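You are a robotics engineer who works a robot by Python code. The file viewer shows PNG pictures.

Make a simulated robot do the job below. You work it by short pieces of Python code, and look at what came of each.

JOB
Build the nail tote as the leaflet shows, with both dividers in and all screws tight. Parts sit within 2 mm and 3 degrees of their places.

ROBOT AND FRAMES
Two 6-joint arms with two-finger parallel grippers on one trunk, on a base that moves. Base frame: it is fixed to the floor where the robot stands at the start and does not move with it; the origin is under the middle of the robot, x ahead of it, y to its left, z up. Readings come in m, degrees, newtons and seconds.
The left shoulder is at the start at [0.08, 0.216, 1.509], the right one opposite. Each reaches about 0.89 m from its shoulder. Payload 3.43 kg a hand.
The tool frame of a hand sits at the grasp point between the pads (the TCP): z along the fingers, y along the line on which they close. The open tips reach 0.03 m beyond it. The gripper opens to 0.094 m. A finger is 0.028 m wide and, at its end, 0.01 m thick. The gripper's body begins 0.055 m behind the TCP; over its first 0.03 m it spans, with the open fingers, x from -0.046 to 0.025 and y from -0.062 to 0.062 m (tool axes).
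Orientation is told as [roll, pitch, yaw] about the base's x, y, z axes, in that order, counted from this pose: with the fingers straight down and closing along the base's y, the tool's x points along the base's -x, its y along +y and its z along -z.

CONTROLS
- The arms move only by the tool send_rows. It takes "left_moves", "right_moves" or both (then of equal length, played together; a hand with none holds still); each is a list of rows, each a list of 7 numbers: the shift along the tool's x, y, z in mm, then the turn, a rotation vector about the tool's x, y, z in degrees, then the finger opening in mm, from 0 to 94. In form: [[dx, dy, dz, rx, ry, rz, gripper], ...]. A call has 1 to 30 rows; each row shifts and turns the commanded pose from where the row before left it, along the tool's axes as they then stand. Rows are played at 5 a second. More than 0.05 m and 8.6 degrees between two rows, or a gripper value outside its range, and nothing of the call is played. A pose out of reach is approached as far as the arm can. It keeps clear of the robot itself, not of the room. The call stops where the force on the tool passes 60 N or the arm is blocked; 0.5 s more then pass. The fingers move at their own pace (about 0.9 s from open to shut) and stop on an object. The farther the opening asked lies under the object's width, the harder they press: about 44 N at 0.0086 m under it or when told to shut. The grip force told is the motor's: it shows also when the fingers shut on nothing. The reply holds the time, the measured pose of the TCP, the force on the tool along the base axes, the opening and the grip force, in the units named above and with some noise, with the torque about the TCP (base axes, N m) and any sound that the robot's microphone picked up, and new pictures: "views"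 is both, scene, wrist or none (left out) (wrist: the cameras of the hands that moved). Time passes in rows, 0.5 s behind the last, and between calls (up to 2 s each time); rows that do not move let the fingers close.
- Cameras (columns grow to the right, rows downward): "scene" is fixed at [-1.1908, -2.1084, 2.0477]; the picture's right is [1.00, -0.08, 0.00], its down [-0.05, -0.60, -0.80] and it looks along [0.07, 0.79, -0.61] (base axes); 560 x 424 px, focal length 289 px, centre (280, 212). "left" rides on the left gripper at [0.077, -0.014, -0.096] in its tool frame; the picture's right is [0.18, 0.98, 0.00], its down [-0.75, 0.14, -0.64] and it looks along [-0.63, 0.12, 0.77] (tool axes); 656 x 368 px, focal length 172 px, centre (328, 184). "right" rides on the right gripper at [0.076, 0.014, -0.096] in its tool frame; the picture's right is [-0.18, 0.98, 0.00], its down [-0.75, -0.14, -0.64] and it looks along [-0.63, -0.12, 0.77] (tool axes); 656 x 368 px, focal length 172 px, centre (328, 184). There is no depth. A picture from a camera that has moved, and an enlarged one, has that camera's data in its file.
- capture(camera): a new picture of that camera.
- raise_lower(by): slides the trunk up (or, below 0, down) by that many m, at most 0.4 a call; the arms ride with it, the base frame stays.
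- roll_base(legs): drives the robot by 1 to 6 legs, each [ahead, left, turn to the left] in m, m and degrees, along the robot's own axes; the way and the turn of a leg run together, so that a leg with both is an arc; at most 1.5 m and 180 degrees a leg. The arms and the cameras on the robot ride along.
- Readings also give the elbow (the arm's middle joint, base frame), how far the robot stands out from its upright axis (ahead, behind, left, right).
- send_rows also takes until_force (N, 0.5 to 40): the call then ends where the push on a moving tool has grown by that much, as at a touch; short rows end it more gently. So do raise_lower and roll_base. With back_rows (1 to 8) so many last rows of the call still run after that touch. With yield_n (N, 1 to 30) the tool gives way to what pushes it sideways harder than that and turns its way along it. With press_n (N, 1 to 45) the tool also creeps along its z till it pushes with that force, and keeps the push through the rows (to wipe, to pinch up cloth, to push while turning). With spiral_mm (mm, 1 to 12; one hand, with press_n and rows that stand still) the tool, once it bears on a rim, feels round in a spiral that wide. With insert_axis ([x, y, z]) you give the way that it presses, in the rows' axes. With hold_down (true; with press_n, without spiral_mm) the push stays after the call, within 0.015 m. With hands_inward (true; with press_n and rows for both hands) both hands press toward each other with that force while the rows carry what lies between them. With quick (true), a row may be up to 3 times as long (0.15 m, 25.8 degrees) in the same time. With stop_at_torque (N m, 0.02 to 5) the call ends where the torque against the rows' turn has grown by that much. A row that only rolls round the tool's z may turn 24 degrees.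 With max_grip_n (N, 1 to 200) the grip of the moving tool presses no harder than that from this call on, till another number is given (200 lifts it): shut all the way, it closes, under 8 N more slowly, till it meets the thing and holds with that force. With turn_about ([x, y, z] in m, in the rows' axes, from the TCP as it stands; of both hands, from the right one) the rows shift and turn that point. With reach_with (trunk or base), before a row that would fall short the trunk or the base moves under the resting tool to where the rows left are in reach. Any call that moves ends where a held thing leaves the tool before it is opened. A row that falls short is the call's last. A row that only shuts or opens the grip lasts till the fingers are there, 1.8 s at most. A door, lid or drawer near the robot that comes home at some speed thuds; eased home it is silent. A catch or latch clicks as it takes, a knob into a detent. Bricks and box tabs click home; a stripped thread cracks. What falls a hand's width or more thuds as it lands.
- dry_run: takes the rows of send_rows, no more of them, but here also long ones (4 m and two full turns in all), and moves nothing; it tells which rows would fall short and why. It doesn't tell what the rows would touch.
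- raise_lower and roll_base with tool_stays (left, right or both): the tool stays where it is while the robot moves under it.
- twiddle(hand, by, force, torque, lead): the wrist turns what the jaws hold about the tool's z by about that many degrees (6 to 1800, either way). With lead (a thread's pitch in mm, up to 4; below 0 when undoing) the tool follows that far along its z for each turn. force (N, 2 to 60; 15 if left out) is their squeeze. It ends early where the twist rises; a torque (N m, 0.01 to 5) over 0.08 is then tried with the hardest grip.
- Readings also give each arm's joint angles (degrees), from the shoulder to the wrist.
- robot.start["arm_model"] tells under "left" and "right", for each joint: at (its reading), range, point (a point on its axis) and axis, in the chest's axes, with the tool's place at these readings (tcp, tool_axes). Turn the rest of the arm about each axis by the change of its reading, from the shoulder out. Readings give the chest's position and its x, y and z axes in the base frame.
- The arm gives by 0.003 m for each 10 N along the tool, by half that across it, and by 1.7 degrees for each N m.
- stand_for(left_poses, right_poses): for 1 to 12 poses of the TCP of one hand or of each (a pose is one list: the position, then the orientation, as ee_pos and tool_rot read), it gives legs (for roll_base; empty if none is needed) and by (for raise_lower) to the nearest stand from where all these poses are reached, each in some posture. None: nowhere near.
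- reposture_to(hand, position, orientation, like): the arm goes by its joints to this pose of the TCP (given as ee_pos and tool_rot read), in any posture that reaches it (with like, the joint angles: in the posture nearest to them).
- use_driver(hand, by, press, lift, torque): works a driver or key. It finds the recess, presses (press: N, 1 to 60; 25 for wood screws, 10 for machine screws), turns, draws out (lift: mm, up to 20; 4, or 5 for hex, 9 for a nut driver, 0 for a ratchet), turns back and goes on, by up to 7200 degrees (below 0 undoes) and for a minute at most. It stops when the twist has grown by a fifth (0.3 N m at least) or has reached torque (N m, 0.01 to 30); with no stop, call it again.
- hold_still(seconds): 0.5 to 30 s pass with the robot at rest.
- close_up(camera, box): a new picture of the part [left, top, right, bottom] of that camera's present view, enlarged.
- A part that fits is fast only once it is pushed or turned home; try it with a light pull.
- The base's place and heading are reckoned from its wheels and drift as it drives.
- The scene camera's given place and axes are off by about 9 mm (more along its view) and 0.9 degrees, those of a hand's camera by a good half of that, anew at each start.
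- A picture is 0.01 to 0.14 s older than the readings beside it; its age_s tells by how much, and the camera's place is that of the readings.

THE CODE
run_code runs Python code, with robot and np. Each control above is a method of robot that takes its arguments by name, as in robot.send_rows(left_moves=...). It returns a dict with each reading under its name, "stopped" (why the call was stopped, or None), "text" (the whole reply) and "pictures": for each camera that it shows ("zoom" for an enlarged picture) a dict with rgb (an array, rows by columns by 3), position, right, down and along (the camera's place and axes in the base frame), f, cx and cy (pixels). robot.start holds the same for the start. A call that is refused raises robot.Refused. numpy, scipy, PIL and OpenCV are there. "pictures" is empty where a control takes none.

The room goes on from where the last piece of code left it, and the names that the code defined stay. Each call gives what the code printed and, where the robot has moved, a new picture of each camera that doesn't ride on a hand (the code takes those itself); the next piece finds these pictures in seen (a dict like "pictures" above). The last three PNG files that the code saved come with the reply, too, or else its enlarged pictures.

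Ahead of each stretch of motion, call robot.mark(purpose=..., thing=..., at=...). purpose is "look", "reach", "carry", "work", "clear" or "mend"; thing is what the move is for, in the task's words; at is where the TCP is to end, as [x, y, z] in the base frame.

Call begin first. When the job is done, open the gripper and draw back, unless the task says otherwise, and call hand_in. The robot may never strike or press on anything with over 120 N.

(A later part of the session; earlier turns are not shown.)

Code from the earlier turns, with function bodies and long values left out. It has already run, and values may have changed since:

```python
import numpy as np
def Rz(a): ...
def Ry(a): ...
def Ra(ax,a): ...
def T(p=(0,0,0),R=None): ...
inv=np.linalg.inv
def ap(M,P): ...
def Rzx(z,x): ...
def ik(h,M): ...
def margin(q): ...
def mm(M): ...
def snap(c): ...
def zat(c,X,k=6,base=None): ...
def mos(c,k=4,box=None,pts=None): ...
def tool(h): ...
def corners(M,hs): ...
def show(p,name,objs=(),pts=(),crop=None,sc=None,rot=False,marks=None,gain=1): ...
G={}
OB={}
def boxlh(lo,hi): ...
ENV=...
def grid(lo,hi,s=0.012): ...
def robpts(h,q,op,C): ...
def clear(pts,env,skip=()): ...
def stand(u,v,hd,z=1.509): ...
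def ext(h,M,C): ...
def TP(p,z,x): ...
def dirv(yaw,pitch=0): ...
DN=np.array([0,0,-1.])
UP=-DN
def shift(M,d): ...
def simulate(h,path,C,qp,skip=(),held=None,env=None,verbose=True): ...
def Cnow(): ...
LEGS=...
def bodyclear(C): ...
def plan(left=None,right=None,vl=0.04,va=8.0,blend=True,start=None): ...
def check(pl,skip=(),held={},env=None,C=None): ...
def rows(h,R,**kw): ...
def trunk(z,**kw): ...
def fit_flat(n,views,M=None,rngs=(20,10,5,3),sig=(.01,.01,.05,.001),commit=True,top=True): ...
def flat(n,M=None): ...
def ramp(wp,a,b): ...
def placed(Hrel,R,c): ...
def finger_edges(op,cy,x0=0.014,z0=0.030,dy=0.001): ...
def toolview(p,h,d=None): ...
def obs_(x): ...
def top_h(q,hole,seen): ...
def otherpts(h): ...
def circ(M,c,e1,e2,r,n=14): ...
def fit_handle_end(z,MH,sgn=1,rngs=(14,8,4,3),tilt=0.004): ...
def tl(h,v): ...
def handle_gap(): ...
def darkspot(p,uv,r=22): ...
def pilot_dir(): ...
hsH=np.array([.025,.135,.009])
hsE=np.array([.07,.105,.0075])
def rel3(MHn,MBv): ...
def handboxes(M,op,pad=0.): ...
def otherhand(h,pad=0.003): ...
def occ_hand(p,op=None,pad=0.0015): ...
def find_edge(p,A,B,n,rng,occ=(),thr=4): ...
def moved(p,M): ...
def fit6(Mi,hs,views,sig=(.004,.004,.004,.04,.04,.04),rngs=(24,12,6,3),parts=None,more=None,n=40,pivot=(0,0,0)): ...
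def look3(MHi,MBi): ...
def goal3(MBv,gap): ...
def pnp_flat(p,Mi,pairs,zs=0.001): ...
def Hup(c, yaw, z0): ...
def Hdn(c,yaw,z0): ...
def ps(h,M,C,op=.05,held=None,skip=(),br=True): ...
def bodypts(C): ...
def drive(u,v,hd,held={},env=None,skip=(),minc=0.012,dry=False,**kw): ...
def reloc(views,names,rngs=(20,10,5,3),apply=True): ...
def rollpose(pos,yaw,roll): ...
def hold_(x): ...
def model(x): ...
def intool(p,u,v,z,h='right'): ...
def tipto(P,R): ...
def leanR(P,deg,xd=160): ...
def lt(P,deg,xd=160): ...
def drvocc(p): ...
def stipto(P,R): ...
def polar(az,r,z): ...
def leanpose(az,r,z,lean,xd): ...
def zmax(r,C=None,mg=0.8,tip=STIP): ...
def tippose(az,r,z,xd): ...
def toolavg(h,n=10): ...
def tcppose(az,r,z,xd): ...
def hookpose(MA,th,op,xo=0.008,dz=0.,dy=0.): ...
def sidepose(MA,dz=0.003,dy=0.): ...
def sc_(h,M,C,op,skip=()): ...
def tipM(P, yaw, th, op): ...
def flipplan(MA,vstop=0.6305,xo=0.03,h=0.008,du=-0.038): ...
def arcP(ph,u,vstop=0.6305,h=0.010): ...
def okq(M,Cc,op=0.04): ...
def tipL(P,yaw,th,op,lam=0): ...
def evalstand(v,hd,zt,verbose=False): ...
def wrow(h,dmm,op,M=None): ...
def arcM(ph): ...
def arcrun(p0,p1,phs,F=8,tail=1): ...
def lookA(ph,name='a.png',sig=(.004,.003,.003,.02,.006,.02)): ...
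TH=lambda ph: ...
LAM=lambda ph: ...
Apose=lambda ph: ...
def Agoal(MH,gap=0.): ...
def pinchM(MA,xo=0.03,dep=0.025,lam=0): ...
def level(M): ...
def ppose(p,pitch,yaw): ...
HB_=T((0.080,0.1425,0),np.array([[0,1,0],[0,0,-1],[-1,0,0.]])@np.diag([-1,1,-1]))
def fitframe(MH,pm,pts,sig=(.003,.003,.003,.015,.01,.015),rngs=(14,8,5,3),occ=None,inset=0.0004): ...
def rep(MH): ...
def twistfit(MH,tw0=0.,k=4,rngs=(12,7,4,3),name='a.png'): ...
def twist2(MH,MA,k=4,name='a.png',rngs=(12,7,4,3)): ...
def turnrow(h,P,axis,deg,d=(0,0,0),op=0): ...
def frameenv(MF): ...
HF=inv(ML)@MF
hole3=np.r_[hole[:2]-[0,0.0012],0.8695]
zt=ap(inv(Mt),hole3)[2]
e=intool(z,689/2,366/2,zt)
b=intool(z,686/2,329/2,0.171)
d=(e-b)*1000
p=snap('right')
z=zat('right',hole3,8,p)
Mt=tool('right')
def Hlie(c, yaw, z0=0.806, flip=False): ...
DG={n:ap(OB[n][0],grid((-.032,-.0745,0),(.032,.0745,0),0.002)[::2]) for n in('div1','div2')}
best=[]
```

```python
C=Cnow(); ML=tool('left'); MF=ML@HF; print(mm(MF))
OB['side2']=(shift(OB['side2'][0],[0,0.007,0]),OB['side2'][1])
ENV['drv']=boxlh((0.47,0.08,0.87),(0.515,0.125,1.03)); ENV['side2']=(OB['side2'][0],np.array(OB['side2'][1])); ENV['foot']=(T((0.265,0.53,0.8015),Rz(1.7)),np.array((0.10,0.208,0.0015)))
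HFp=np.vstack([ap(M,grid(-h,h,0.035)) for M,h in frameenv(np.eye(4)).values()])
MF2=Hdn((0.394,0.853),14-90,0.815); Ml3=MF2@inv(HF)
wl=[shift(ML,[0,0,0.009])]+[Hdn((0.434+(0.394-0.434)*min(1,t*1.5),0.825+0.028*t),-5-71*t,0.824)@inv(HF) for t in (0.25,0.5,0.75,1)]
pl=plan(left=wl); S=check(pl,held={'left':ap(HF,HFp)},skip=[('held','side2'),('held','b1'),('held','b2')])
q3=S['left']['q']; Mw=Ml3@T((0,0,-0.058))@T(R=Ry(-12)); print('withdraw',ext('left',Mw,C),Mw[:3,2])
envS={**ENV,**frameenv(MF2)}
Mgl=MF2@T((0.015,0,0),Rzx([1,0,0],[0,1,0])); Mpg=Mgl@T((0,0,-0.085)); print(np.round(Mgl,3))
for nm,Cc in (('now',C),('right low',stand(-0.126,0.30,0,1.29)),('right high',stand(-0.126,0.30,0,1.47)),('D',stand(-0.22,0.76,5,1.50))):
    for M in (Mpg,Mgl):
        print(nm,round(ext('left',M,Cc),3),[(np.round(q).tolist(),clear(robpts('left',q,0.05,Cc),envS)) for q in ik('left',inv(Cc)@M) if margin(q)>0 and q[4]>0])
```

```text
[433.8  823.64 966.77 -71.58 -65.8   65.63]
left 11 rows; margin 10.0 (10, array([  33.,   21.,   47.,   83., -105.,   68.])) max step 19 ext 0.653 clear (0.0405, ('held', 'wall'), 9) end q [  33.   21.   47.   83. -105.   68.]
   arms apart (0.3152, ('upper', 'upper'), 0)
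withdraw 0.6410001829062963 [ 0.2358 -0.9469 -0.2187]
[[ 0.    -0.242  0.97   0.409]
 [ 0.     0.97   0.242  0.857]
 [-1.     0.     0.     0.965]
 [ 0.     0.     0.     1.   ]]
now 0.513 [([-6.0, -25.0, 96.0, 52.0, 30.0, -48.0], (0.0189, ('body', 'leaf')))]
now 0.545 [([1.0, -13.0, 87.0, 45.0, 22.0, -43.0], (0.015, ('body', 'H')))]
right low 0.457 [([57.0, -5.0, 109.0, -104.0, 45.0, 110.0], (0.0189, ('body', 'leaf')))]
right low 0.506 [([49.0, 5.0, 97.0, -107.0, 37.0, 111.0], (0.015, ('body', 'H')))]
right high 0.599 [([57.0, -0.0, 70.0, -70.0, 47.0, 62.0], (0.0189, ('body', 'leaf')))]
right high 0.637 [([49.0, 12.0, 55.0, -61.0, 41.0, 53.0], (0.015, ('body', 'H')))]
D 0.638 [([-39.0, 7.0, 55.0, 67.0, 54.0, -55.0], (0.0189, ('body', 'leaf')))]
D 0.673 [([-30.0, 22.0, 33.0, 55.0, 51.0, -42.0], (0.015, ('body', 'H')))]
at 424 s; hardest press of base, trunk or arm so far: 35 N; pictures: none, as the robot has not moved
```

```python
import inspect
import types
fs=[k for k,v in globals().items() if isinstance(v,types.FunctionType)]
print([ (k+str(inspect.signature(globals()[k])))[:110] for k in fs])
print({k:(np.round(v[0][:3,3],3).tolist(),np.round(v[1],3).tolist()) for k,v in ENV.items()})
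ps=snap('scene'); show(ps,'s.png',sc=2)
pl_=mos('left',4); show(pl_,'l.png'); pr_=mos('right',4); show(pr_,'r.png')
```

```text
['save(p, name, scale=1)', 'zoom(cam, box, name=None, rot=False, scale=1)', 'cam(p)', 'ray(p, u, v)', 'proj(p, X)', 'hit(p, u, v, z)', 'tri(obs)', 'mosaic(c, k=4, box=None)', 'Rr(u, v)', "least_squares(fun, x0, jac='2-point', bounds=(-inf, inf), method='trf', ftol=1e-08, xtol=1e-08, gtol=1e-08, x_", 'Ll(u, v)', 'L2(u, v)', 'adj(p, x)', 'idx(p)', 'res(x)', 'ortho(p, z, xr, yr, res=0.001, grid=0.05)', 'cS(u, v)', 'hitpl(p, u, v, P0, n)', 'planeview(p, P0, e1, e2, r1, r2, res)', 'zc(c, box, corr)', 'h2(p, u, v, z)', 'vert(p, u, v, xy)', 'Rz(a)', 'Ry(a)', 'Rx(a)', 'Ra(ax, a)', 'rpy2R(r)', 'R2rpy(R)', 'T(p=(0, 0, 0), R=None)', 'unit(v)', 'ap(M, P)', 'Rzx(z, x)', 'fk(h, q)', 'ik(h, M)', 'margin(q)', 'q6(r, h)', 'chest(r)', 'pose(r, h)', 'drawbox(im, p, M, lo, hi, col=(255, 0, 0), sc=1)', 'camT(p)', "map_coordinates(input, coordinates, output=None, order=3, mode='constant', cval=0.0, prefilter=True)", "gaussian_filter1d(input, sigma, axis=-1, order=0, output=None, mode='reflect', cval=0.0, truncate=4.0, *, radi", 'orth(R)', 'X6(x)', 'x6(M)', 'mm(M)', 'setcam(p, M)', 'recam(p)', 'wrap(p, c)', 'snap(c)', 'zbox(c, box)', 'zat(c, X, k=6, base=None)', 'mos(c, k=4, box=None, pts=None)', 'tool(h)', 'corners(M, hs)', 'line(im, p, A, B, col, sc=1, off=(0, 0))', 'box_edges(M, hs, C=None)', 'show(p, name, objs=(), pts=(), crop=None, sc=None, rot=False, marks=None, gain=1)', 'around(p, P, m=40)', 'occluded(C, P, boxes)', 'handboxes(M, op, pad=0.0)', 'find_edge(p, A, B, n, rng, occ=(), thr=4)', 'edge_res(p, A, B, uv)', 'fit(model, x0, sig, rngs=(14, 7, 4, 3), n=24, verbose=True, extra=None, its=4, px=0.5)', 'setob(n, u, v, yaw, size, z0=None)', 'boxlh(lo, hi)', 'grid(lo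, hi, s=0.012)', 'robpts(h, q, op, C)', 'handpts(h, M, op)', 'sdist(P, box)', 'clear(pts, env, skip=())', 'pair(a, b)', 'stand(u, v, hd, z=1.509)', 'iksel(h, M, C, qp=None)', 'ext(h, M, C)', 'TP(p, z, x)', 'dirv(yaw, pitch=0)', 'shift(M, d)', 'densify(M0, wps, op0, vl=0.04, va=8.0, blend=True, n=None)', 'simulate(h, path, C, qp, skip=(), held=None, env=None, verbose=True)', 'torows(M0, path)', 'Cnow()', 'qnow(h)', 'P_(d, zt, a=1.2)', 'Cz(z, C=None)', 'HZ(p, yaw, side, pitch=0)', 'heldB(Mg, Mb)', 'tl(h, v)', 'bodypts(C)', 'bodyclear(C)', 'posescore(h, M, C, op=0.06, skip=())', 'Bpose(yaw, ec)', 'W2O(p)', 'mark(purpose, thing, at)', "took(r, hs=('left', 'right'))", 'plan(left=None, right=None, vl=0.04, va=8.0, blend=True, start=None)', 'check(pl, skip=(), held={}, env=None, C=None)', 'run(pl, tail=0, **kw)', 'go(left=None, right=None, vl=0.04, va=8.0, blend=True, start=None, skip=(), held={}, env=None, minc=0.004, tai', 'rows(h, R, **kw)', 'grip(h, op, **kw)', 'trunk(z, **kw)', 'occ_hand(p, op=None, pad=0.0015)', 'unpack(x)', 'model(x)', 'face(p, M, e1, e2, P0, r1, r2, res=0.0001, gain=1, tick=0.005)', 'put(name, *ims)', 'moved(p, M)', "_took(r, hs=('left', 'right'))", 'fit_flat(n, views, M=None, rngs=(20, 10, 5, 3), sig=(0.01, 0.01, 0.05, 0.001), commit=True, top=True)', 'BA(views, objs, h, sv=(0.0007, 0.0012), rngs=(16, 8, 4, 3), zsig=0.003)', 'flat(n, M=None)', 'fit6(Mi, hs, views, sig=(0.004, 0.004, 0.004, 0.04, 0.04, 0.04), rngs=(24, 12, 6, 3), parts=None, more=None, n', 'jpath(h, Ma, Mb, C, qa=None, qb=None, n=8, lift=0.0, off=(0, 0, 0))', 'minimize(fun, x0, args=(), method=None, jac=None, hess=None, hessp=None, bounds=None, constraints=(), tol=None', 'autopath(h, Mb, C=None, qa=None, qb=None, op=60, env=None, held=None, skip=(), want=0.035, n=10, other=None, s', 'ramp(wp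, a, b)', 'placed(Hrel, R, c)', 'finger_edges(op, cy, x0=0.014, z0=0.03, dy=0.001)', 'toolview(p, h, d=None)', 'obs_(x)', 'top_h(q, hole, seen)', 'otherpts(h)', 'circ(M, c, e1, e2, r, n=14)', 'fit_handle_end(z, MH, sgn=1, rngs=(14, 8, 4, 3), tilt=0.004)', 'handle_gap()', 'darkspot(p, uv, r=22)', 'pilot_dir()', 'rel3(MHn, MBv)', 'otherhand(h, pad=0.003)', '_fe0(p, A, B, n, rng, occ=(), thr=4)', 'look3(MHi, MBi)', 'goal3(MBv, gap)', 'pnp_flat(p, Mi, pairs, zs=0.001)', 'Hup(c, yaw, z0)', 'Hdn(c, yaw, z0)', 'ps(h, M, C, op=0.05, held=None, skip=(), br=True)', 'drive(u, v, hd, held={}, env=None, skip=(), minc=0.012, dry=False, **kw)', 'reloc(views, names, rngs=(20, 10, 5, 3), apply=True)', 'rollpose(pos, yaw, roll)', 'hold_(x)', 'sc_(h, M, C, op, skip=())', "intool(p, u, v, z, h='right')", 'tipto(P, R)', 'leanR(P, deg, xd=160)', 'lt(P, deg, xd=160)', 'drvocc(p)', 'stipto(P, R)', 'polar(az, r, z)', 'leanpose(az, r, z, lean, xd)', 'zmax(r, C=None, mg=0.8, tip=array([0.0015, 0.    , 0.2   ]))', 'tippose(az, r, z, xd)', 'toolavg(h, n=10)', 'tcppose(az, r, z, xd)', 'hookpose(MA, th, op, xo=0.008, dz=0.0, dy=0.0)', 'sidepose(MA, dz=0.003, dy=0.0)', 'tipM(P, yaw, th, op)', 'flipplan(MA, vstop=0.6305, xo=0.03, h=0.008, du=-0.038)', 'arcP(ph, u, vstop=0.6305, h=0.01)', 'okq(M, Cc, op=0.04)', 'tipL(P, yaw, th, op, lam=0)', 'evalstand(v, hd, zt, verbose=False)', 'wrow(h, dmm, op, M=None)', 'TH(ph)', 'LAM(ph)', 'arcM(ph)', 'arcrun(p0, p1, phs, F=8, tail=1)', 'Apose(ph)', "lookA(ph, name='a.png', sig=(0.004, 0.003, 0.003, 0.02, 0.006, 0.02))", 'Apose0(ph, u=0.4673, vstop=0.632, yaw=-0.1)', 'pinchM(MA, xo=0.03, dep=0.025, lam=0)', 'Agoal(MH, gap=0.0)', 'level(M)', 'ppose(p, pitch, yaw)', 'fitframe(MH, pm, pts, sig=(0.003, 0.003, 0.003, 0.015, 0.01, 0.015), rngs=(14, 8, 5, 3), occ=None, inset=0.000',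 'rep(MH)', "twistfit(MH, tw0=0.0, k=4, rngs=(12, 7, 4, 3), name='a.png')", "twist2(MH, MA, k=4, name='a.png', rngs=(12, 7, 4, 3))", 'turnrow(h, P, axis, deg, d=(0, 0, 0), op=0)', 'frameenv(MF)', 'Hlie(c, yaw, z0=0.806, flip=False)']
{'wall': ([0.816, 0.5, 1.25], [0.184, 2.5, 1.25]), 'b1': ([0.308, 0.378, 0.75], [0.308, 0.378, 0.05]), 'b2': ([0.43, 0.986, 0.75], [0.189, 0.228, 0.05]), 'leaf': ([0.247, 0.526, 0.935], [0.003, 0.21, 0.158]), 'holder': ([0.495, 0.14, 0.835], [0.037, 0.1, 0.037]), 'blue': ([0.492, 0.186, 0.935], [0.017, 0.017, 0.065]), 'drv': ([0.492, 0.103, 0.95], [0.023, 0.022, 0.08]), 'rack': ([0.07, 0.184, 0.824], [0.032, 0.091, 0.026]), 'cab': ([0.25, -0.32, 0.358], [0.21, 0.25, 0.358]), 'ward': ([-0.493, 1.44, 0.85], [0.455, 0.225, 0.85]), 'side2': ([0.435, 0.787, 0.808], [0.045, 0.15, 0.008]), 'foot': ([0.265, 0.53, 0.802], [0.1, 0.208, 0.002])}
at 424 s; hardest press of base, trunk or arm so far: 35 N; pictures: s.png, l.png, r.png
```

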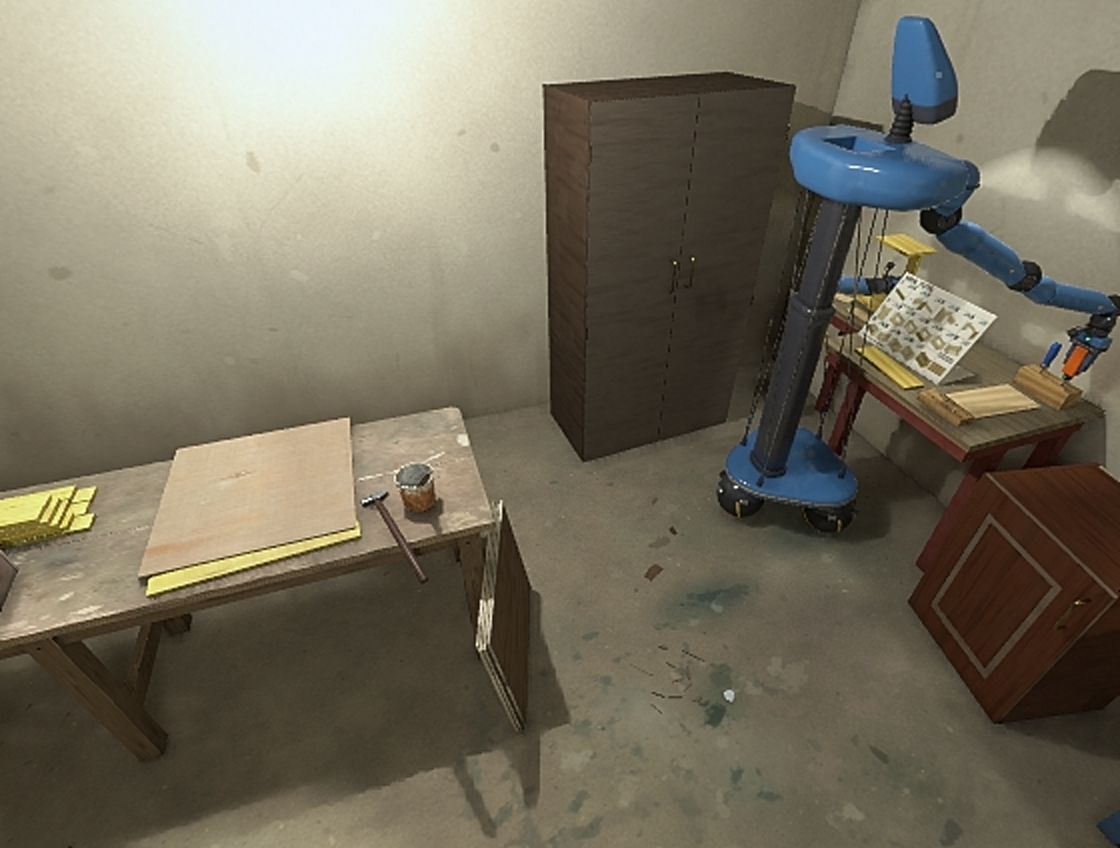

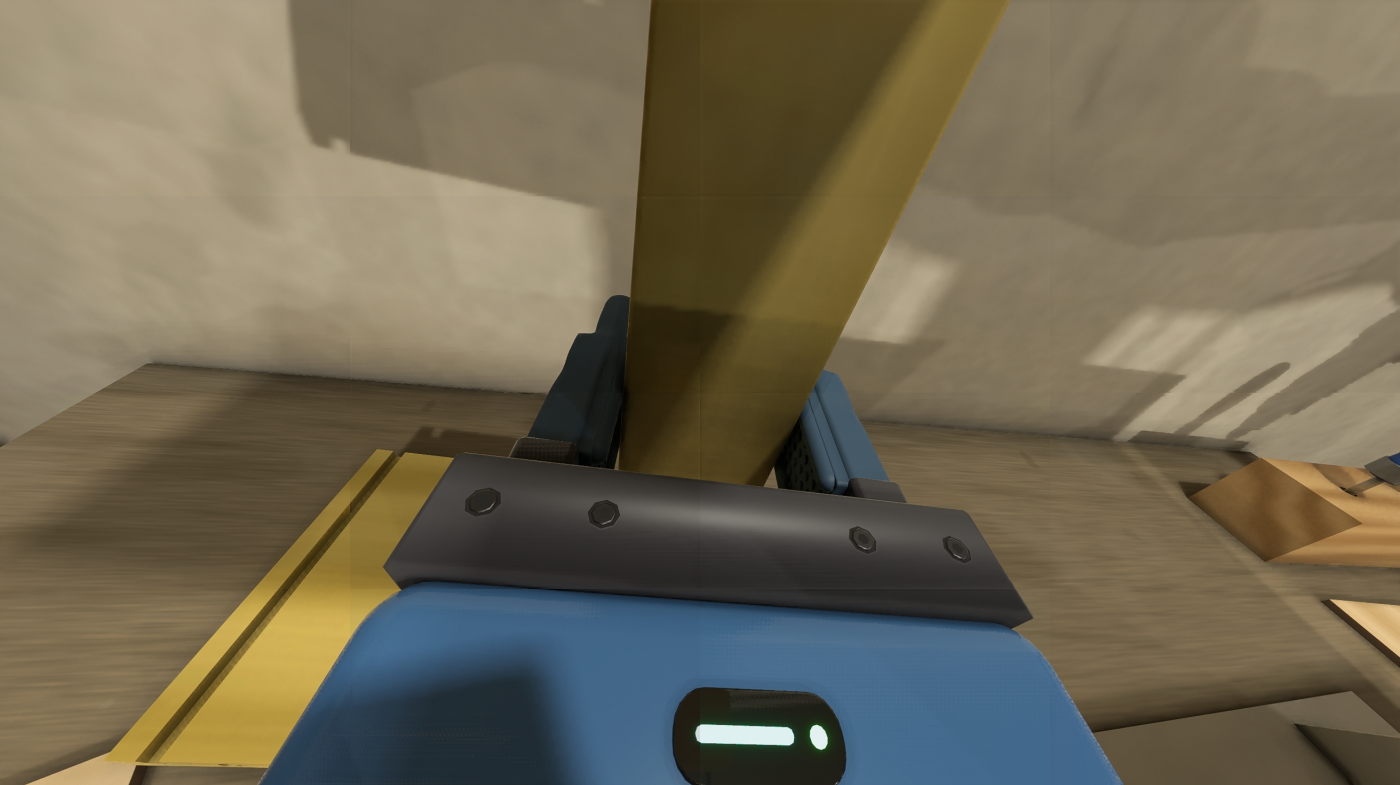

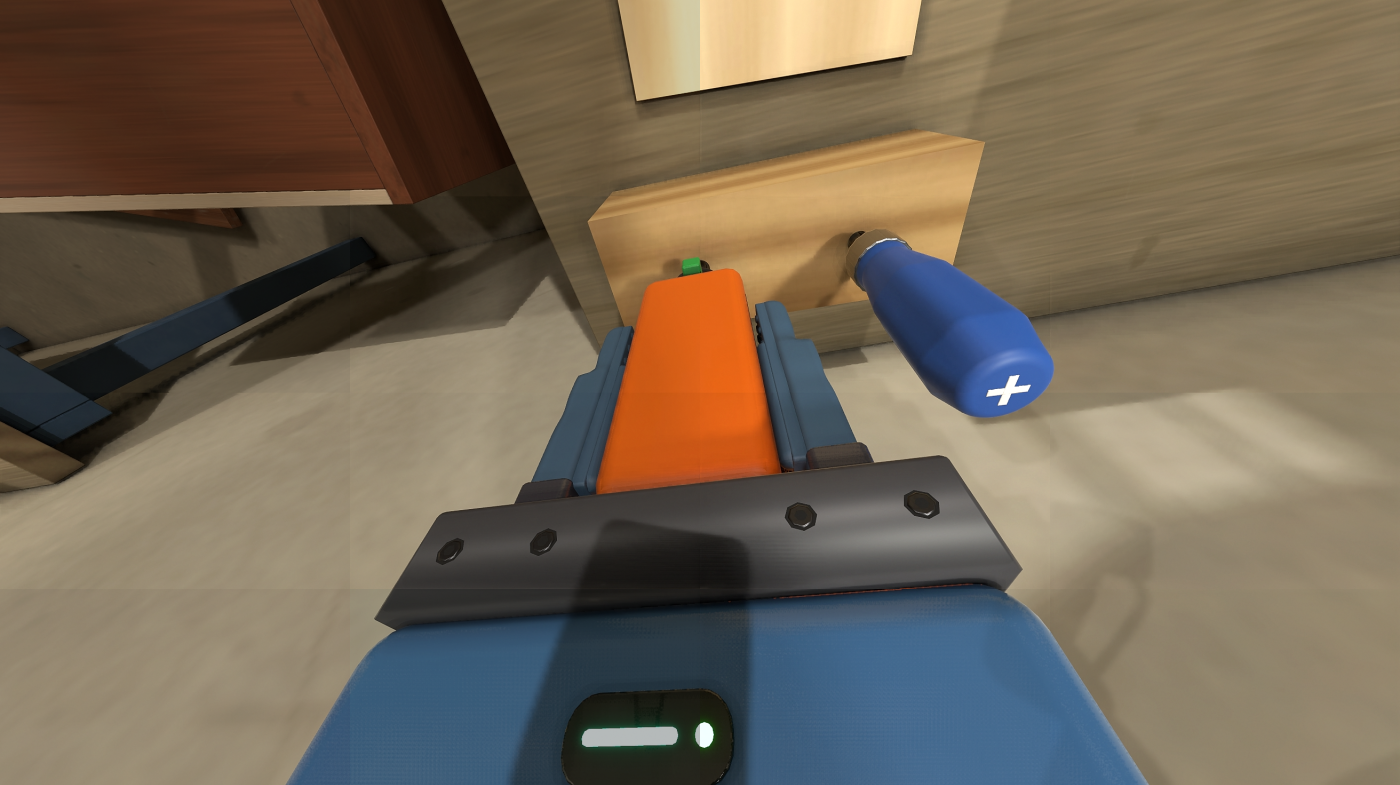

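```python
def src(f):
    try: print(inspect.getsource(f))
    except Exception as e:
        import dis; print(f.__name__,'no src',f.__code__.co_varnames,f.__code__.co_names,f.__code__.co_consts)
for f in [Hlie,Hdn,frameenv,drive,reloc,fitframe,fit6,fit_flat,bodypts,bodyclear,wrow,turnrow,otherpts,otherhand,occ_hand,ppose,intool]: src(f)
def P_(n,M): print(n,'p',np.round(M[:3,3]*1000,1),'x',np.round(M[:3,0],3),'y',np.round(M[:3,1],3),'z',np.round(M[:3,2],3))
PP=P_
MF=tool('left')@HF
for n in ['MF','MF2','Mw','Mpg','Mgl','Ms','Mdrv']: PP(n,globals()[n])
PP('L',tool('left')); PP('R',tool('right')); PP('C',Cnow())
PP('Hlie',Hlie((0.218,0.958),-8)); print(hsH,hsE, mm(HB_), mm(HF))
for k,v in OB.items(): PP(k,v[0]); print('    ',v[1])
print(G['r']['text'])
```

```text
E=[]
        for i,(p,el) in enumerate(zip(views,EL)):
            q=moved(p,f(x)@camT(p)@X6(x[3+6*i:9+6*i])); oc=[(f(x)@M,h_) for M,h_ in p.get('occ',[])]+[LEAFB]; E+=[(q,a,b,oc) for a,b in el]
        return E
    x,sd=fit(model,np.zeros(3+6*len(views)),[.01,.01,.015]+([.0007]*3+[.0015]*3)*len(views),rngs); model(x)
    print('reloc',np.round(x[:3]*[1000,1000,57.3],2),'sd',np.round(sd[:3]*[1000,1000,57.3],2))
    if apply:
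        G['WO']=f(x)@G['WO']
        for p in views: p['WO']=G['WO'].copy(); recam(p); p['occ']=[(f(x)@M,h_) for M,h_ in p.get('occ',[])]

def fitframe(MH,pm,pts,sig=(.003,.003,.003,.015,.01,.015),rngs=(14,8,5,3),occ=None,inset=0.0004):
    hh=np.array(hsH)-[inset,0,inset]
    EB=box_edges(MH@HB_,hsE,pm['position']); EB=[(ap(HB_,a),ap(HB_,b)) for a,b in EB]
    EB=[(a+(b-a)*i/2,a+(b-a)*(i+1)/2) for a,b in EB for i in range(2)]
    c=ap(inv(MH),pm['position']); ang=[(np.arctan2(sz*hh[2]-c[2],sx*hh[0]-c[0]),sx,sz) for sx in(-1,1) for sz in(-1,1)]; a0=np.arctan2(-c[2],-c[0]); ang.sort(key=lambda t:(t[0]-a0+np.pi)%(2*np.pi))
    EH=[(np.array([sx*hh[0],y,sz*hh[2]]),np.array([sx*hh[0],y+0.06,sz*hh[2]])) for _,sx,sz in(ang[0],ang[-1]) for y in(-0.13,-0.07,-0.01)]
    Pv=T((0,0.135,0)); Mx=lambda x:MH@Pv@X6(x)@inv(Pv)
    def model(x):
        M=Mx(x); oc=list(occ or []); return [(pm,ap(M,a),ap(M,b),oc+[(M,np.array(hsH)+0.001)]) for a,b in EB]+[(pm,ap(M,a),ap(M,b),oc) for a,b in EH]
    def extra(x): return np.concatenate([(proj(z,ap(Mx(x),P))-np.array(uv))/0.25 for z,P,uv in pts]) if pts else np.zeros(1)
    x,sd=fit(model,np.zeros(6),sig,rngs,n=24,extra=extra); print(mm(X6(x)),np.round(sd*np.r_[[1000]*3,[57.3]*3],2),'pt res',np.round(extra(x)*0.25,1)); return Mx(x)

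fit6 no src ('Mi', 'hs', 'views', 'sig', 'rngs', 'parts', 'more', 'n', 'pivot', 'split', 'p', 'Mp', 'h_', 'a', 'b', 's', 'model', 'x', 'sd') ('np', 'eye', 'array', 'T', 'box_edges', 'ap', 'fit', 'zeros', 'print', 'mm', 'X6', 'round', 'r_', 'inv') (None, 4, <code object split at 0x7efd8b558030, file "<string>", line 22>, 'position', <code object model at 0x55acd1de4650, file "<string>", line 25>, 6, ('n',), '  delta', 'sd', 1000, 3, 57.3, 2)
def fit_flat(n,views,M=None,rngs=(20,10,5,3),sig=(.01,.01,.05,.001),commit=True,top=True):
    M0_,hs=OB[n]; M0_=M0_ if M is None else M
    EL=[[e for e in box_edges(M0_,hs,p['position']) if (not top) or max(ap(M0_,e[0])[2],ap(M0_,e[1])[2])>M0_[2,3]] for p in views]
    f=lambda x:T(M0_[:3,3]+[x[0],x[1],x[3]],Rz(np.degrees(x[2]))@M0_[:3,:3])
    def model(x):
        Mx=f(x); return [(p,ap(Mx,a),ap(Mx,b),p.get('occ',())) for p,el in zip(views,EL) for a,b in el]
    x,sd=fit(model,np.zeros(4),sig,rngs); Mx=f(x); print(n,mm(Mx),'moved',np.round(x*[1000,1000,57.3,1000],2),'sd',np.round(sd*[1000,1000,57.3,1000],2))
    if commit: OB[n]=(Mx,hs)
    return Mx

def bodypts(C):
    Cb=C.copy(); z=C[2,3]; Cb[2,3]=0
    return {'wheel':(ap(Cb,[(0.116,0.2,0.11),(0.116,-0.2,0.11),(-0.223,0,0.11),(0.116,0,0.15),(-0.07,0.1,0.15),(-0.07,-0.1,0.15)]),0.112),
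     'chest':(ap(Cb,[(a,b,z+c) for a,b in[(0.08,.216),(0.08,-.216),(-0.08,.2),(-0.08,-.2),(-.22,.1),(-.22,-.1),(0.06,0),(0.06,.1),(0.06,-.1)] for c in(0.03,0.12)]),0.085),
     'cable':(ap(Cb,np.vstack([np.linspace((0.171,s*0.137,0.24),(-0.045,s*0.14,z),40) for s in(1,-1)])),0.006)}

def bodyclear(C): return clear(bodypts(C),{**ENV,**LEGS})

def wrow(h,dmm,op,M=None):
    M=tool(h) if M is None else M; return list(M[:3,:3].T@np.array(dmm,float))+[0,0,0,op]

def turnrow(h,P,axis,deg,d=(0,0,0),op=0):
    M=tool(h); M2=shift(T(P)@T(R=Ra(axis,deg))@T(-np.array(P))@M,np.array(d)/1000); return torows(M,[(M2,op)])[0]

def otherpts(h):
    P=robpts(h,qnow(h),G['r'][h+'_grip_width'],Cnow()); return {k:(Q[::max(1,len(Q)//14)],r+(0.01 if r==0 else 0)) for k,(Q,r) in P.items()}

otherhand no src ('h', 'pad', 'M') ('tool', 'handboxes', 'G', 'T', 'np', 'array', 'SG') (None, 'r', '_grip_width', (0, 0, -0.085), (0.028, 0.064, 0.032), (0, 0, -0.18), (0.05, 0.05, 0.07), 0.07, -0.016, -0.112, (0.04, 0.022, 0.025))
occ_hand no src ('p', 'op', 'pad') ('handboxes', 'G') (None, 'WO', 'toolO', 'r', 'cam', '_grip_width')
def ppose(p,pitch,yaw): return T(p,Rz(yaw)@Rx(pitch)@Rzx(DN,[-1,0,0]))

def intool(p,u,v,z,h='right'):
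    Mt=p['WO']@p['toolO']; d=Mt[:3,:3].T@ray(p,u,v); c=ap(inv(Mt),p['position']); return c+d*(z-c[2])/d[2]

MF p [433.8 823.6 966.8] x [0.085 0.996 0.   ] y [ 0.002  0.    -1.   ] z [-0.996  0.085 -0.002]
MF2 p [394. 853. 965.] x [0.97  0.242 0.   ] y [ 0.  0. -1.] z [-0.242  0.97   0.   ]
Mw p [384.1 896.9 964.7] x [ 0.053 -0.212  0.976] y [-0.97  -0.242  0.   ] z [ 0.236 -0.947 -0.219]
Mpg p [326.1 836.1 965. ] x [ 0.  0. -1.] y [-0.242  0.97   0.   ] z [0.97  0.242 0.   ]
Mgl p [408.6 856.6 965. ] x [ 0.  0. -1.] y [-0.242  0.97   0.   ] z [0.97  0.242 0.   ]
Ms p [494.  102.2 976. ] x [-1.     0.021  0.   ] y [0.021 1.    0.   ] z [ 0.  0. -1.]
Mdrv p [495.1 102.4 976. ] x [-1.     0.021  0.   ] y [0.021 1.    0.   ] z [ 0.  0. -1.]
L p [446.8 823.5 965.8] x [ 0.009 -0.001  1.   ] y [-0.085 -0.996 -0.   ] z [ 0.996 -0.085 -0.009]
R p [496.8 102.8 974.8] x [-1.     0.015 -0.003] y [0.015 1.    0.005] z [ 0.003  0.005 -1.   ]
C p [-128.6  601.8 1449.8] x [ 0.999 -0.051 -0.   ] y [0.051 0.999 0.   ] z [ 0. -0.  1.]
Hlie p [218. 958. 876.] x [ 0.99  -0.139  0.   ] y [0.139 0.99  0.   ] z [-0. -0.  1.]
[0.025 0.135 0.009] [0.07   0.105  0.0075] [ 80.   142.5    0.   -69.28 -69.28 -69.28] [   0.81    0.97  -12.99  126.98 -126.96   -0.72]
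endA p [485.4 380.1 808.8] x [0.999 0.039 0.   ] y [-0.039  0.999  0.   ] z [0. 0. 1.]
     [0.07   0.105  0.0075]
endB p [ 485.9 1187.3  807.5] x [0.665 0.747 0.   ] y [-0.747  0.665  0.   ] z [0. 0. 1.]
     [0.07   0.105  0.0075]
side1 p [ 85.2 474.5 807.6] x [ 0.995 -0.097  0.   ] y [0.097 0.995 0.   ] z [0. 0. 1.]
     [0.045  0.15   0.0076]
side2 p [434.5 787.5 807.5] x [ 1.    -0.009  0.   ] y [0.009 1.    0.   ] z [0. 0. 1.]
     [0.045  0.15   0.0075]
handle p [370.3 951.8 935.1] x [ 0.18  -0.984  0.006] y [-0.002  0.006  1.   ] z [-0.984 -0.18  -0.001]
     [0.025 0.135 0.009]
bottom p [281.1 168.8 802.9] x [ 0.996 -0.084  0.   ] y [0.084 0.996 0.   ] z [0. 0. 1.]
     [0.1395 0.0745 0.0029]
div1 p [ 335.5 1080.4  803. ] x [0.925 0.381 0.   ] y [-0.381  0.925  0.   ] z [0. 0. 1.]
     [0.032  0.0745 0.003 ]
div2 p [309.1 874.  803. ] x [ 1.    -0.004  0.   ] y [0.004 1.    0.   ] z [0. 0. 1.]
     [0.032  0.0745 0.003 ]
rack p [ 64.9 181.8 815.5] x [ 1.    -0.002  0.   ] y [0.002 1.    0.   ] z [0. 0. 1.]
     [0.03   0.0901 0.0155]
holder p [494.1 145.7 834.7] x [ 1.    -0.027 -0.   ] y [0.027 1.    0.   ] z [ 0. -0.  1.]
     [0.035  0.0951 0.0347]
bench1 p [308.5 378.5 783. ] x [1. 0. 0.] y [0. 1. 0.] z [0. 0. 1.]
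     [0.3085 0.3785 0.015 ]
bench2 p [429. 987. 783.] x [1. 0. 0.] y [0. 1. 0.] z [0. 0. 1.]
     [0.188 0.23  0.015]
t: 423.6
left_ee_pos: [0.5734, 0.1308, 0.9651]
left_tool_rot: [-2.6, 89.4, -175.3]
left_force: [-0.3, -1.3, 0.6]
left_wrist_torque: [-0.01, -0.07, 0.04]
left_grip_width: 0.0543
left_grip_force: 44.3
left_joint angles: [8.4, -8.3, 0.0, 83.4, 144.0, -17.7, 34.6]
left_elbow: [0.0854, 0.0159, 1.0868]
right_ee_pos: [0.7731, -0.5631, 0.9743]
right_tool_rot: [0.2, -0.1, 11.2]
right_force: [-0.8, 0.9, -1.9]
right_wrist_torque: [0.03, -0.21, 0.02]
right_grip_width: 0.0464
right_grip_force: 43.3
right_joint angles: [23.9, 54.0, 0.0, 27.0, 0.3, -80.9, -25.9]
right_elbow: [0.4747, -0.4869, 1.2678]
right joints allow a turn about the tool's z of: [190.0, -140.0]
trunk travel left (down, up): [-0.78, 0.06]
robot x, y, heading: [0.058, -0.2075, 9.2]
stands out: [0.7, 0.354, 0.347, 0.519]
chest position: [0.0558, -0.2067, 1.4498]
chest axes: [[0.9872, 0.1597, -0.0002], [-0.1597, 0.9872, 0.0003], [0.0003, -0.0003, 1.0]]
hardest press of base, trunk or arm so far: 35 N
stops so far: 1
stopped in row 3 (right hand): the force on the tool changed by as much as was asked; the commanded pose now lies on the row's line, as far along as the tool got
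at 424 s; hardest press of base, trunk or arm so far: 35 N; pictures: none, as the robot has not moved
```

```python
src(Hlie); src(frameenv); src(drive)
print(len(wl), type(wl[0])); 
for w in wl: PP('wl',(w[0] if isinstance(w,tuple) else w)@HF)
print(envS.keys(), HFp.shape, G['op'], LEGS.keys())
Mr=tool('right')
wr=[(shift(Mr,[0,0,0.001]),64),(shift(Mr,[-0.004,0,0.022]),64),(shift(Mr,[-0.10,0,0.03]),50)]
held={'left':ap(HF,HFp)}
S=check(plan(left=wl),held=held,skip=(('held','side2'),))
S=check(plan(right=wr),skip=('drv',))
```

```text
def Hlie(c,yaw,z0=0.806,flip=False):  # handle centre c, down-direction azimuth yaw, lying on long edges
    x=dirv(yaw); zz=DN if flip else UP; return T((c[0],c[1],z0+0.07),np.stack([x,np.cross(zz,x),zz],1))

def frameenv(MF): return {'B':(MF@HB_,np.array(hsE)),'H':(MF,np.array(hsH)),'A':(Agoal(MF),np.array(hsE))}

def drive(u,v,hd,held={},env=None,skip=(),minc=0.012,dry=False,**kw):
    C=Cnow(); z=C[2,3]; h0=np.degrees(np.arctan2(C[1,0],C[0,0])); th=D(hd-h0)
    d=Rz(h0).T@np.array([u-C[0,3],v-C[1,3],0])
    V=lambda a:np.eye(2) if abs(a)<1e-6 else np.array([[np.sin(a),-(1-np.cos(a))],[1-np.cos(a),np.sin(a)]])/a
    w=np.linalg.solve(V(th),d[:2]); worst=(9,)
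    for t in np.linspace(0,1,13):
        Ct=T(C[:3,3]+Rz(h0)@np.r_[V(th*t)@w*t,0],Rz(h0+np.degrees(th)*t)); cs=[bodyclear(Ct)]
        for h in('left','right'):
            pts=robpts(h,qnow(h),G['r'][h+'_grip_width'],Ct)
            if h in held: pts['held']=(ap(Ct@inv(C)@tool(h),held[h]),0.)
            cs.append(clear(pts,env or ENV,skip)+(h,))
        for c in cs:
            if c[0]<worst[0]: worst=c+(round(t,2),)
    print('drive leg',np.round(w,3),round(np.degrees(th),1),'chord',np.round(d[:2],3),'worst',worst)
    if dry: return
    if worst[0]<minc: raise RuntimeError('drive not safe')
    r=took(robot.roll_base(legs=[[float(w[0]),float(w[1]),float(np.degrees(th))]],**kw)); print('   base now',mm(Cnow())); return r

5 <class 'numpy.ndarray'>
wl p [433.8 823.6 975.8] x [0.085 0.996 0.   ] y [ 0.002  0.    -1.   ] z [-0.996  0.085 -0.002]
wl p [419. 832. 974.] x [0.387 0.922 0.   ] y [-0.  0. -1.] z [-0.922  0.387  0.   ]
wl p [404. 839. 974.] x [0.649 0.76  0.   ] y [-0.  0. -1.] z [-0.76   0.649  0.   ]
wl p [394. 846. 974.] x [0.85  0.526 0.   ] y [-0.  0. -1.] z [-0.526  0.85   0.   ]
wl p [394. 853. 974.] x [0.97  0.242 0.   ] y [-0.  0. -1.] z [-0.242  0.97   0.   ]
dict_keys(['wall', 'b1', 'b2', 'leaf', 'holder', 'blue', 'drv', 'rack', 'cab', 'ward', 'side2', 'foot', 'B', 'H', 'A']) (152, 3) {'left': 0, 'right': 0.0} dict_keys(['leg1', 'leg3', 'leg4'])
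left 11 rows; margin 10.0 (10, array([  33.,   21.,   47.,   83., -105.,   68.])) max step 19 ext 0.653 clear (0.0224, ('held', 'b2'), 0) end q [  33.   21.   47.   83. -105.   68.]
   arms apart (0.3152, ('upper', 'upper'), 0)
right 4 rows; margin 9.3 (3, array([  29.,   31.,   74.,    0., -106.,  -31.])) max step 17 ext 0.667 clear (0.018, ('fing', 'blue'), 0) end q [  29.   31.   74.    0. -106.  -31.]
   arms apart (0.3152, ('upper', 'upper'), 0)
at 424 s; hardest press of base, trunk or arm so far: 35 N; pictures: none, as the robot has not moved
```

```python
Gg=inv(MF2)@Mgl; print(mm(Gg))
ML1=Hlie((0.218,0.958),-8)
def rotP(M,P,axis,deg): return T(P)@T(R=Ra(axis,deg))@T(-np.array(P))@M
envB={k:v for k,v in ENV.items() if k!='side2'}
for st in [(-0.126,0.60,0,1.45),(-0.126,0.70,0,1.45),(-0.176,0.839,10,1.45),(-0.28,0.70,-20,1.509)]:
    C=stand(*st); print('stand',st,bodyclear(C))
    for nm,M in(('Mgl',Mgl),('ML1',ML1@Gg),('ML2',Hlie((0.218,0.958),-8,0.821,True)@Gg)):
        print('  ',nm,[(np.round(q).astype(int).tolist(),round(margin(q)),clear(robpts('left',q,0.018,C),envB)) for q in ik('left',inv(C)@M) if margin(q)>-10])
# flip path
def flippath(sg):
    P=ap(ML1,[0.185,0,-0.07]); ax=ML1[:3,1]
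    a=[rotP(ML1,P,ax,t) for t in np.linspace(0,90,10)]; U=a[-1]; c=U[:3,3]
    b=[rotP(U,c,UP,sg*t) for t in np.linspace(15,180,12)]
    P2=ap(b[-1],[0.185,0,0.085]); d=[rotP(b[-1],P2,ax,-t) for t in np.linspace(10,90,9)]
    return a+b+d
for st in [(-0.126,0.60,0,1.509),(-0.126,0.70,0,1.509),(-0.176,0.839,10,1.509),(-0.28,0.70,-20,1.509)]:
  C=stand(*st)
  for sg in(1,-1):
    F=flippath(sg)
    for q0 in [q for q in ik('left',inv(C)@F[0]@Gg) if margin(q)>-10]:
        print(st,sg,np.round(q0),end=' '); simulate('left',[(M@Gg,18) for M in F],C,q0,env=envB)
PP('end',F[-1])
```

```text
[15.    0.    0.   69.28 69.28 69.28]
stand (-0.126, 0.6, 0, 1.45) (0.0321, ('cable', 'b1'))
   Mgl [([-2, -12, 86, -134, -22, 136], 30, (0.031, ('wrist', 'leaf'))), ([-2, -12, 86, 46, 22, -44], 54, (0.031, ('wrist', 'leaf')))]
   ML1 [([66, -14, 69, 100, -77, 144], 28, (0.051, ('fing', 'b2'))), ([66, -14, 69, -80, 77, -36], 38, (0.051, ('fing', 'b2'))), ([-114, -50, 69, -75, -95, 72], -7, (0.051, ('fing', 'b2'))), ([-114, -50, 69, 105, 95, -108], -7, (0.051, ('fing', 'b2')))]
   ML2 [([66, -16, 74, 99, -76, -33], 39, (0.0632, ('body', 'b2'))), ([66, -16, 74, -81, 76, 147], 25, (0.0632, ('body', 'b2'))), ([-114, -53, 74, -75, -96, -110], -7, (0.0632, ('body', 'b2'))), ([-114, -53, 74, 105, 96, 70], -7, (0.0632, ('body', 'b2')))]
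stand (-0.126, 0.7, 0, 1.45) (0.0321, ('cable', 'b1'))
   Mgl [([-23, -9, 83, -110, -40, 115], 54, (0.031, ('wrist', 'leaf'))), ([-23, -9, 83, 70, 40, -65], 57, (0.031, ('wrist', 'leaf')))]
   ML1 [([42, -25, 76, 118, -60, 133], 39, (0.051, ('fing', 'b2'))), ([42, -25, 76, -62, 60, -47], 41, (0.051, ('fing', 'b2')))]
   ML2 [([42, -27, 80, 116, -59, -44], 39, (0.0632, ('body', 'b2'))), ([42, -27, 80, -64, 59, 136], 36, (0.0632, ('body', 'b2')))]
stand (-0.176, 0.839, 10, 1.45) (0.0592, ('cable', 'b1'))
   Mgl [([-47, 18, 50, -107, -54, 117], 48, (0.031, ('wrist', 'leaf'))), ([-47, 18, 50, 73, 54, -63], 48, (0.031, ('wrist', 'leaf')))]
   ML1 [([-36, -14, 69, -151, -39, 66], 13, (0.051, ('fing', 'b2'))), ([-36, -14, 69, 29, 39, -114], 52, (0.051, ('fing', 'b2')))]
   ML2 [([-36, -16, 74, -149, -36, -116], 15, (0.0632, ('body', 'b2'))), ([-36, -16, 74, 31, 36, 64], 50, (0.0632, ('body', 'b2')))]
stand (-0.28, 0.7, -20, 1.509) (0.1437, ('cable', 'b1'))
   Mgl [([9, 9, 51, -137, -39, 144], 27, (0.031, ('wrist', 'leaf'))), ([9, 9, 51, 43, 39, -36], 49, (0.031, ('wrist', 'leaf')))]
   ML1 [([54, -2, 41, 131, -62, 119], 33, (0.051, ('fing', 'b2'))), ([54, -2, 41, -49, 62, -61], 39, (0.051, ('fing', 'b2')))]
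   ML2 [([54, -6, 50, 128, -59, -57], 36, (0.0632, ('body', 'b2'))), ([54, -6, 50, -52, 59, 123], 48, (0.0632, ('body', 'b2')))]
(-0.126, 0.6, 0, 1.509) 1 [ 66.  -4.  43. 103. -80. 128.] left 31 rows; margin -258.3 (21, array([ 12.,  29.,  62.,   0., -91., 430.])) max step 27 ext 0.660 clear (0.051, ('fing', 'b2'), 0) end q [ 70.  -8.  52.  98. -82. 313.]
(-0.126, 0.6, 0, 1.509) 1 [ 66.  -4.  43. -77.  80. -52.] left 31 rows; margin -78.3 (21, array([  12.,   29.,   62., -180.,   91.,  250.])) max step 27 ext 0.660 clear (0.051, ('fing', 'b2'), 0) end q [ 70.  -8.  52. -82.  82. 133.]
(-0.126, 0.6, 0, 1.509) 1 [-114.  -37.   43.  -74.  -92.   84.] left 31 rows; margin -78.3 (21, array([  12.,   29.,   62., -180.,   91.,  250.])) max step 172 ext 0.660 clear (0.051, ('fing', 'b2'), 0) end q [ 70.  -8.  52. -82.  82. 133.]
(-0.126, 0.6, 0, 1.509) 1 [-114.  -37.   43.  106.   92.  -96.] left 31 rows; margin -21.7 (2, array([  53.,  -18.,   86.,   80.,  -57., -194.])) max step 172 ext 0.660 clear (0.051, ('fing', 'b2'), 0) end q [ 70.  -8.  52.  98. -82. -47.]
(-0.126, 0.6, 0, 1.509) -1 [ 66.  -4.  43. 103. -80. 128.] left 31 rows; margin -78.3 (9, array([ 12.,  29.,  62.,   0., -91., 250.])) max step 27 ext 0.660 clear (0.051, ('fing', 'b2'), 0) end q [ 70.  -8.  52.  98. -82. -47.]
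(-0.126, 0.6, 0, 1.509) -1 [ 66.  -4.  43. -77.  80. -52.] left 31 rows; margin -54.6 (30, array([  70.,   -8.,   52.,  -82.,   82., -227.])) max step 27 ext 0.660 clear (0.051, ('fing', 'b2'), 0) end q [  70.   -8.   52.  -82.   82. -227.]
(-0.126, 0.6, 0, 1.509) -1 [-114.  -37.   43.  -74.  -92.   84.] left 31 rows; margin -54.6 (30, array([  70.,   -8.,   52.,  -82.,   82., -227.])) max step 172 ext 0.660 clear (0.051, ('fing', 'b2'), 0) end q [  70.   -8.   52.  -82.   82. -227.]
(-0.126, 0.6, 0, 1.509) -1 [-114.  -37.   43.  106.   92.  -96.] left 31 rows; margin -234.6 (30, array([  70.,   -8.,   52.,   98.,  -82., -407.])) max step 172 ext 0.660 clear (0.051, ('fing', 'b2'), 0) end q [  70.   -8.   52.   98.  -82. -407.]
(-0.126, 0.7, 0, 1.509) 1 [ 42. -16.  53. 124. -67. 121.] left 31 rows; margin -269.2 (21, array([  1.,  27.,  66.,   0., -93., 441.])) max step 42 ext 0.641 clear (0.051, ('fing', 'b2'), 0) end q [ 49. -20.  60. 116. -69. 306.]
(-0.126, 0.7, 0, 1.509) 1 [ 42. -16.  53. -56.  67. -59.] left 31 rows; margin -89.2 (21, array([   1.,   27.,   66., -180.,   93.,  261.])) max step 42 ext 0.641 clear (0.051, ('fing', 'b2'), 0) end q [ 49. -20.  60. -64.  69. 126.]
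(-0.126, 0.7, 0, 1.509) -1 [ 42. -16.  53. 124. -67. 121.] left 31 rows; margin -89.2 (9, array([  1.,  27.,  66.,   0., -93., 261.])) max step 42 ext 0.641 clear (0.051, ('fing', 'b2'), 0) end q [ 49. -20.  60. 116. -69. -54.]
(-0.126, 0.7, 0, 1.509) -1 [ 42. -16.  53. -56.  67. -59.] left 31 rows; margin -61.9 (30, array([  49.,  -20.,   60.,  -64.,   69., -234.])) max step 42 ext 0.641 clear (0.051, ('fing', 'b2'), 0) end q [  49.  -20.   60.  -64.   69. -234.]
(-0.176, 0.839, 10, 1.509) 1 [ -36.   -4.   44. -157.  -53.   76.] left row 9 out of reach 0.703
(-0.176, 0.839, 10, 1.509) 1 [ -36.   -4.   44.   23.   53. -104.] left row 9 out of reach 0.703
(-0.176, 0.839, 10, 1.509) -1 [ -36.   -4.   44. -157.  -53.   76.] left row 9 out of reach 0.703
(-0.176, 0.839, 10, 1.509) -1 [ -36.   -4.   44.   23.   53. -104.] left row 9 out of reach 0.703
(-0.28, 0.7, -20, 1.509) 1 [ 54.  -2.  41. 131. -62. 119.] left row 9 out of reach 0.687
(-0.28, 0.7, -20, 1.509) 1 [ 54.  -2.  41. -49.  62. -61.] left row 9 out of reach 0.687
(-0.28, 0.7, -20, 1.509) -1 [ 54.  -2.  41. 131. -62. 119.] left row 9 out of reach 0.687
(-0.28, 0.7, -20, 1.509) -1 [ 54.  -2.  41. -49.  62. -61.] left row 9 out of reach 0.687
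end p [203.1 960.1 891. ] x [ 0.99  -0.139 -0.   ] y [-0.139 -0.99   0.   ] z [-0. -0. -1.]
at 424 s; hardest press of base, trunk or arm so far: 35 N; pictures: none, as the robot has not moved
```

```python
envS={**ENV,**frameenv(MF2)}
for st in [(-0.128,0.602,-3,1.45),(-0.126,0.5,0,1.45),(-0.126,0.4,0,1.45),(-0.126,0.3,0,1.45),(-0.126,0.5,0,1.35),(-0.126,0.4,0,1.35),(-0.126,0.3,0,1.35),(-0.126,0.3,0,1.29),(-0.126,0.3,0,1.25)]:
    C=stand(*st)
    print(st,bodyclear(C),[(np.round(q).astype(int).tolist(),clear(robpts('left',q,0.05,C),envS)) for q in ik('left',inv(C)@Mpg) if margin(q)>0 and q[4]>0])
# pinch
for yaw in(0,-5,-10,-15):
  for uu in(0.28,0.24):
    for st in[(-0.126,0.3,0,1.29),(-0.126,0.28,0,1.25),(-0.126,0.3,-10,1.25)]:
        C=stand(*st); out=[]
        for back in(0,0.045):
          for sx in(1,-1):
            z=dirv(90+yaw); M=TP(np.array([uu,-0.054,0.803])-z*back,z,sx*dirv(yaw))
            out+=[(back,sx,np.round(q).astype(int).tolist(),round(margin(q),1),clear(robpts('right',q,0.02,C),ENV)[0]) for q in ik('right',inv(C)@M) if margin(q)>0]
        print(yaw,uu,st,out)
```

```text
(-0.128, 0.602, -3, 1.45) (0.027, ('cable', 'b1')) [([-6, -25, 96, 52, 30, -48], (0.0189, ('body', 'leaf')))]
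(-0.126, 0.5, 0, 1.45) (0.0321, ('cable', 'b1')) [([22, -22, 94, -25, 20, 23], (0.0189, ('body', 'leaf')))]
(-0.126, 0.4, 0, 1.45) (0.0321, ('cable', 'b1')) [([45, -14, 88, -65, 34, 60], (0.0189, ('body', 'leaf')))]
(-0.126, 0.3, 0, 1.45) (0.0321, ('cable', 'b1')) [([57, -2, 76, -74, 46, 68], (0.0189, ('body', 'leaf')))]
(-0.126, 0.5, 0, 1.35) (0.0379, ('cable', 'b1')) [([22, -27, 115, -81, 8, 81], (0.0189, ('body', 'leaf')))]
(-0.126, 0.4, 0, 1.35) (0.0379, ('cable', 'b1')) [([45, -18, 109, -93, 31, 93], (0.0189, ('body', 'leaf')))]
(-0.126, 0.3, 0, 1.35) (0.0379, ('cable', 'b1')) [([57, -5, 98, -93, 43, 94], (0.0189, ('body', 'leaf')))]
(-0.126, 0.3, 0, 1.29) (0.0432, ('cable', 'b1')) [([57, -5, 109, -104, 45, 110], (0.0189, ('body', 'leaf')))]
(-0.126, 0.3, 0, 1.25) (0.047, ('cable', 'b1')) [([57, -4, 115, -111, 47, 119], (0.0189, ('body', 'leaf')))]
0 0.28 (-0.126, 0.3, 0, 1.29) []
0 0.28 (-0.126, 0.28, 0, 1.25) []
0 0.28 (-0.126, 0.3, -10, 1.25) []
0 0.24 (-0.126, 0.3, 0, 1.29) []
0 0.24 (-0.126, 0.28, 0, 1.25) []
0 0.24 (-0.126, 0.3, -10, 1.25) []
-5 0.28 (-0.126, 0.3, 0, 1.29) []
-5 0.28 (-0.126, 0.28, 0, 1.25) []
-5 0.28 (-0.126, 0.3, -10, 1.25) []
-5 0.24 (-0.126, 0.3, 0, 1.29) []
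-5 0.24 (-0.126, 0.28, 0, 1.25) []
-5 0.24 (-0.126, 0.3, -10, 1.25) []
-10 0.28 (-0.126, 0.3, 0, 1.29) []
-10 0.28 (-0.126, 0.28, 0, 1.25) []
-10 0.28 (-0.126, 0.3, -10, 1.25) []
-10 0.24 (-0.126, 0.3, 0, 1.29) []
-10 0.24 (-0.126, 0.28, 0, 1.25) []
-10 0.24 (-0.126, 0.3, -10, 1.25) []
-15 0.28 (-0.126, 0.3, 0, 1.29) []
-15 0.28 (-0.126, 0.28, 0, 1.25) []
-15 0.28 (-0.126, 0.3, -10, 1.25) []
-15 0.24 (-0.126, 0.3, 0, 1.29) []
-15 0.24 (-0.126, 0.28, 0, 1.25) []
-15 0.24 (-0.126, 0.3, -10, 1.25) []
at 424 s; hardest press of base, trunk or arm so far: 35 N; pictures: none, as the robot has not moved
```

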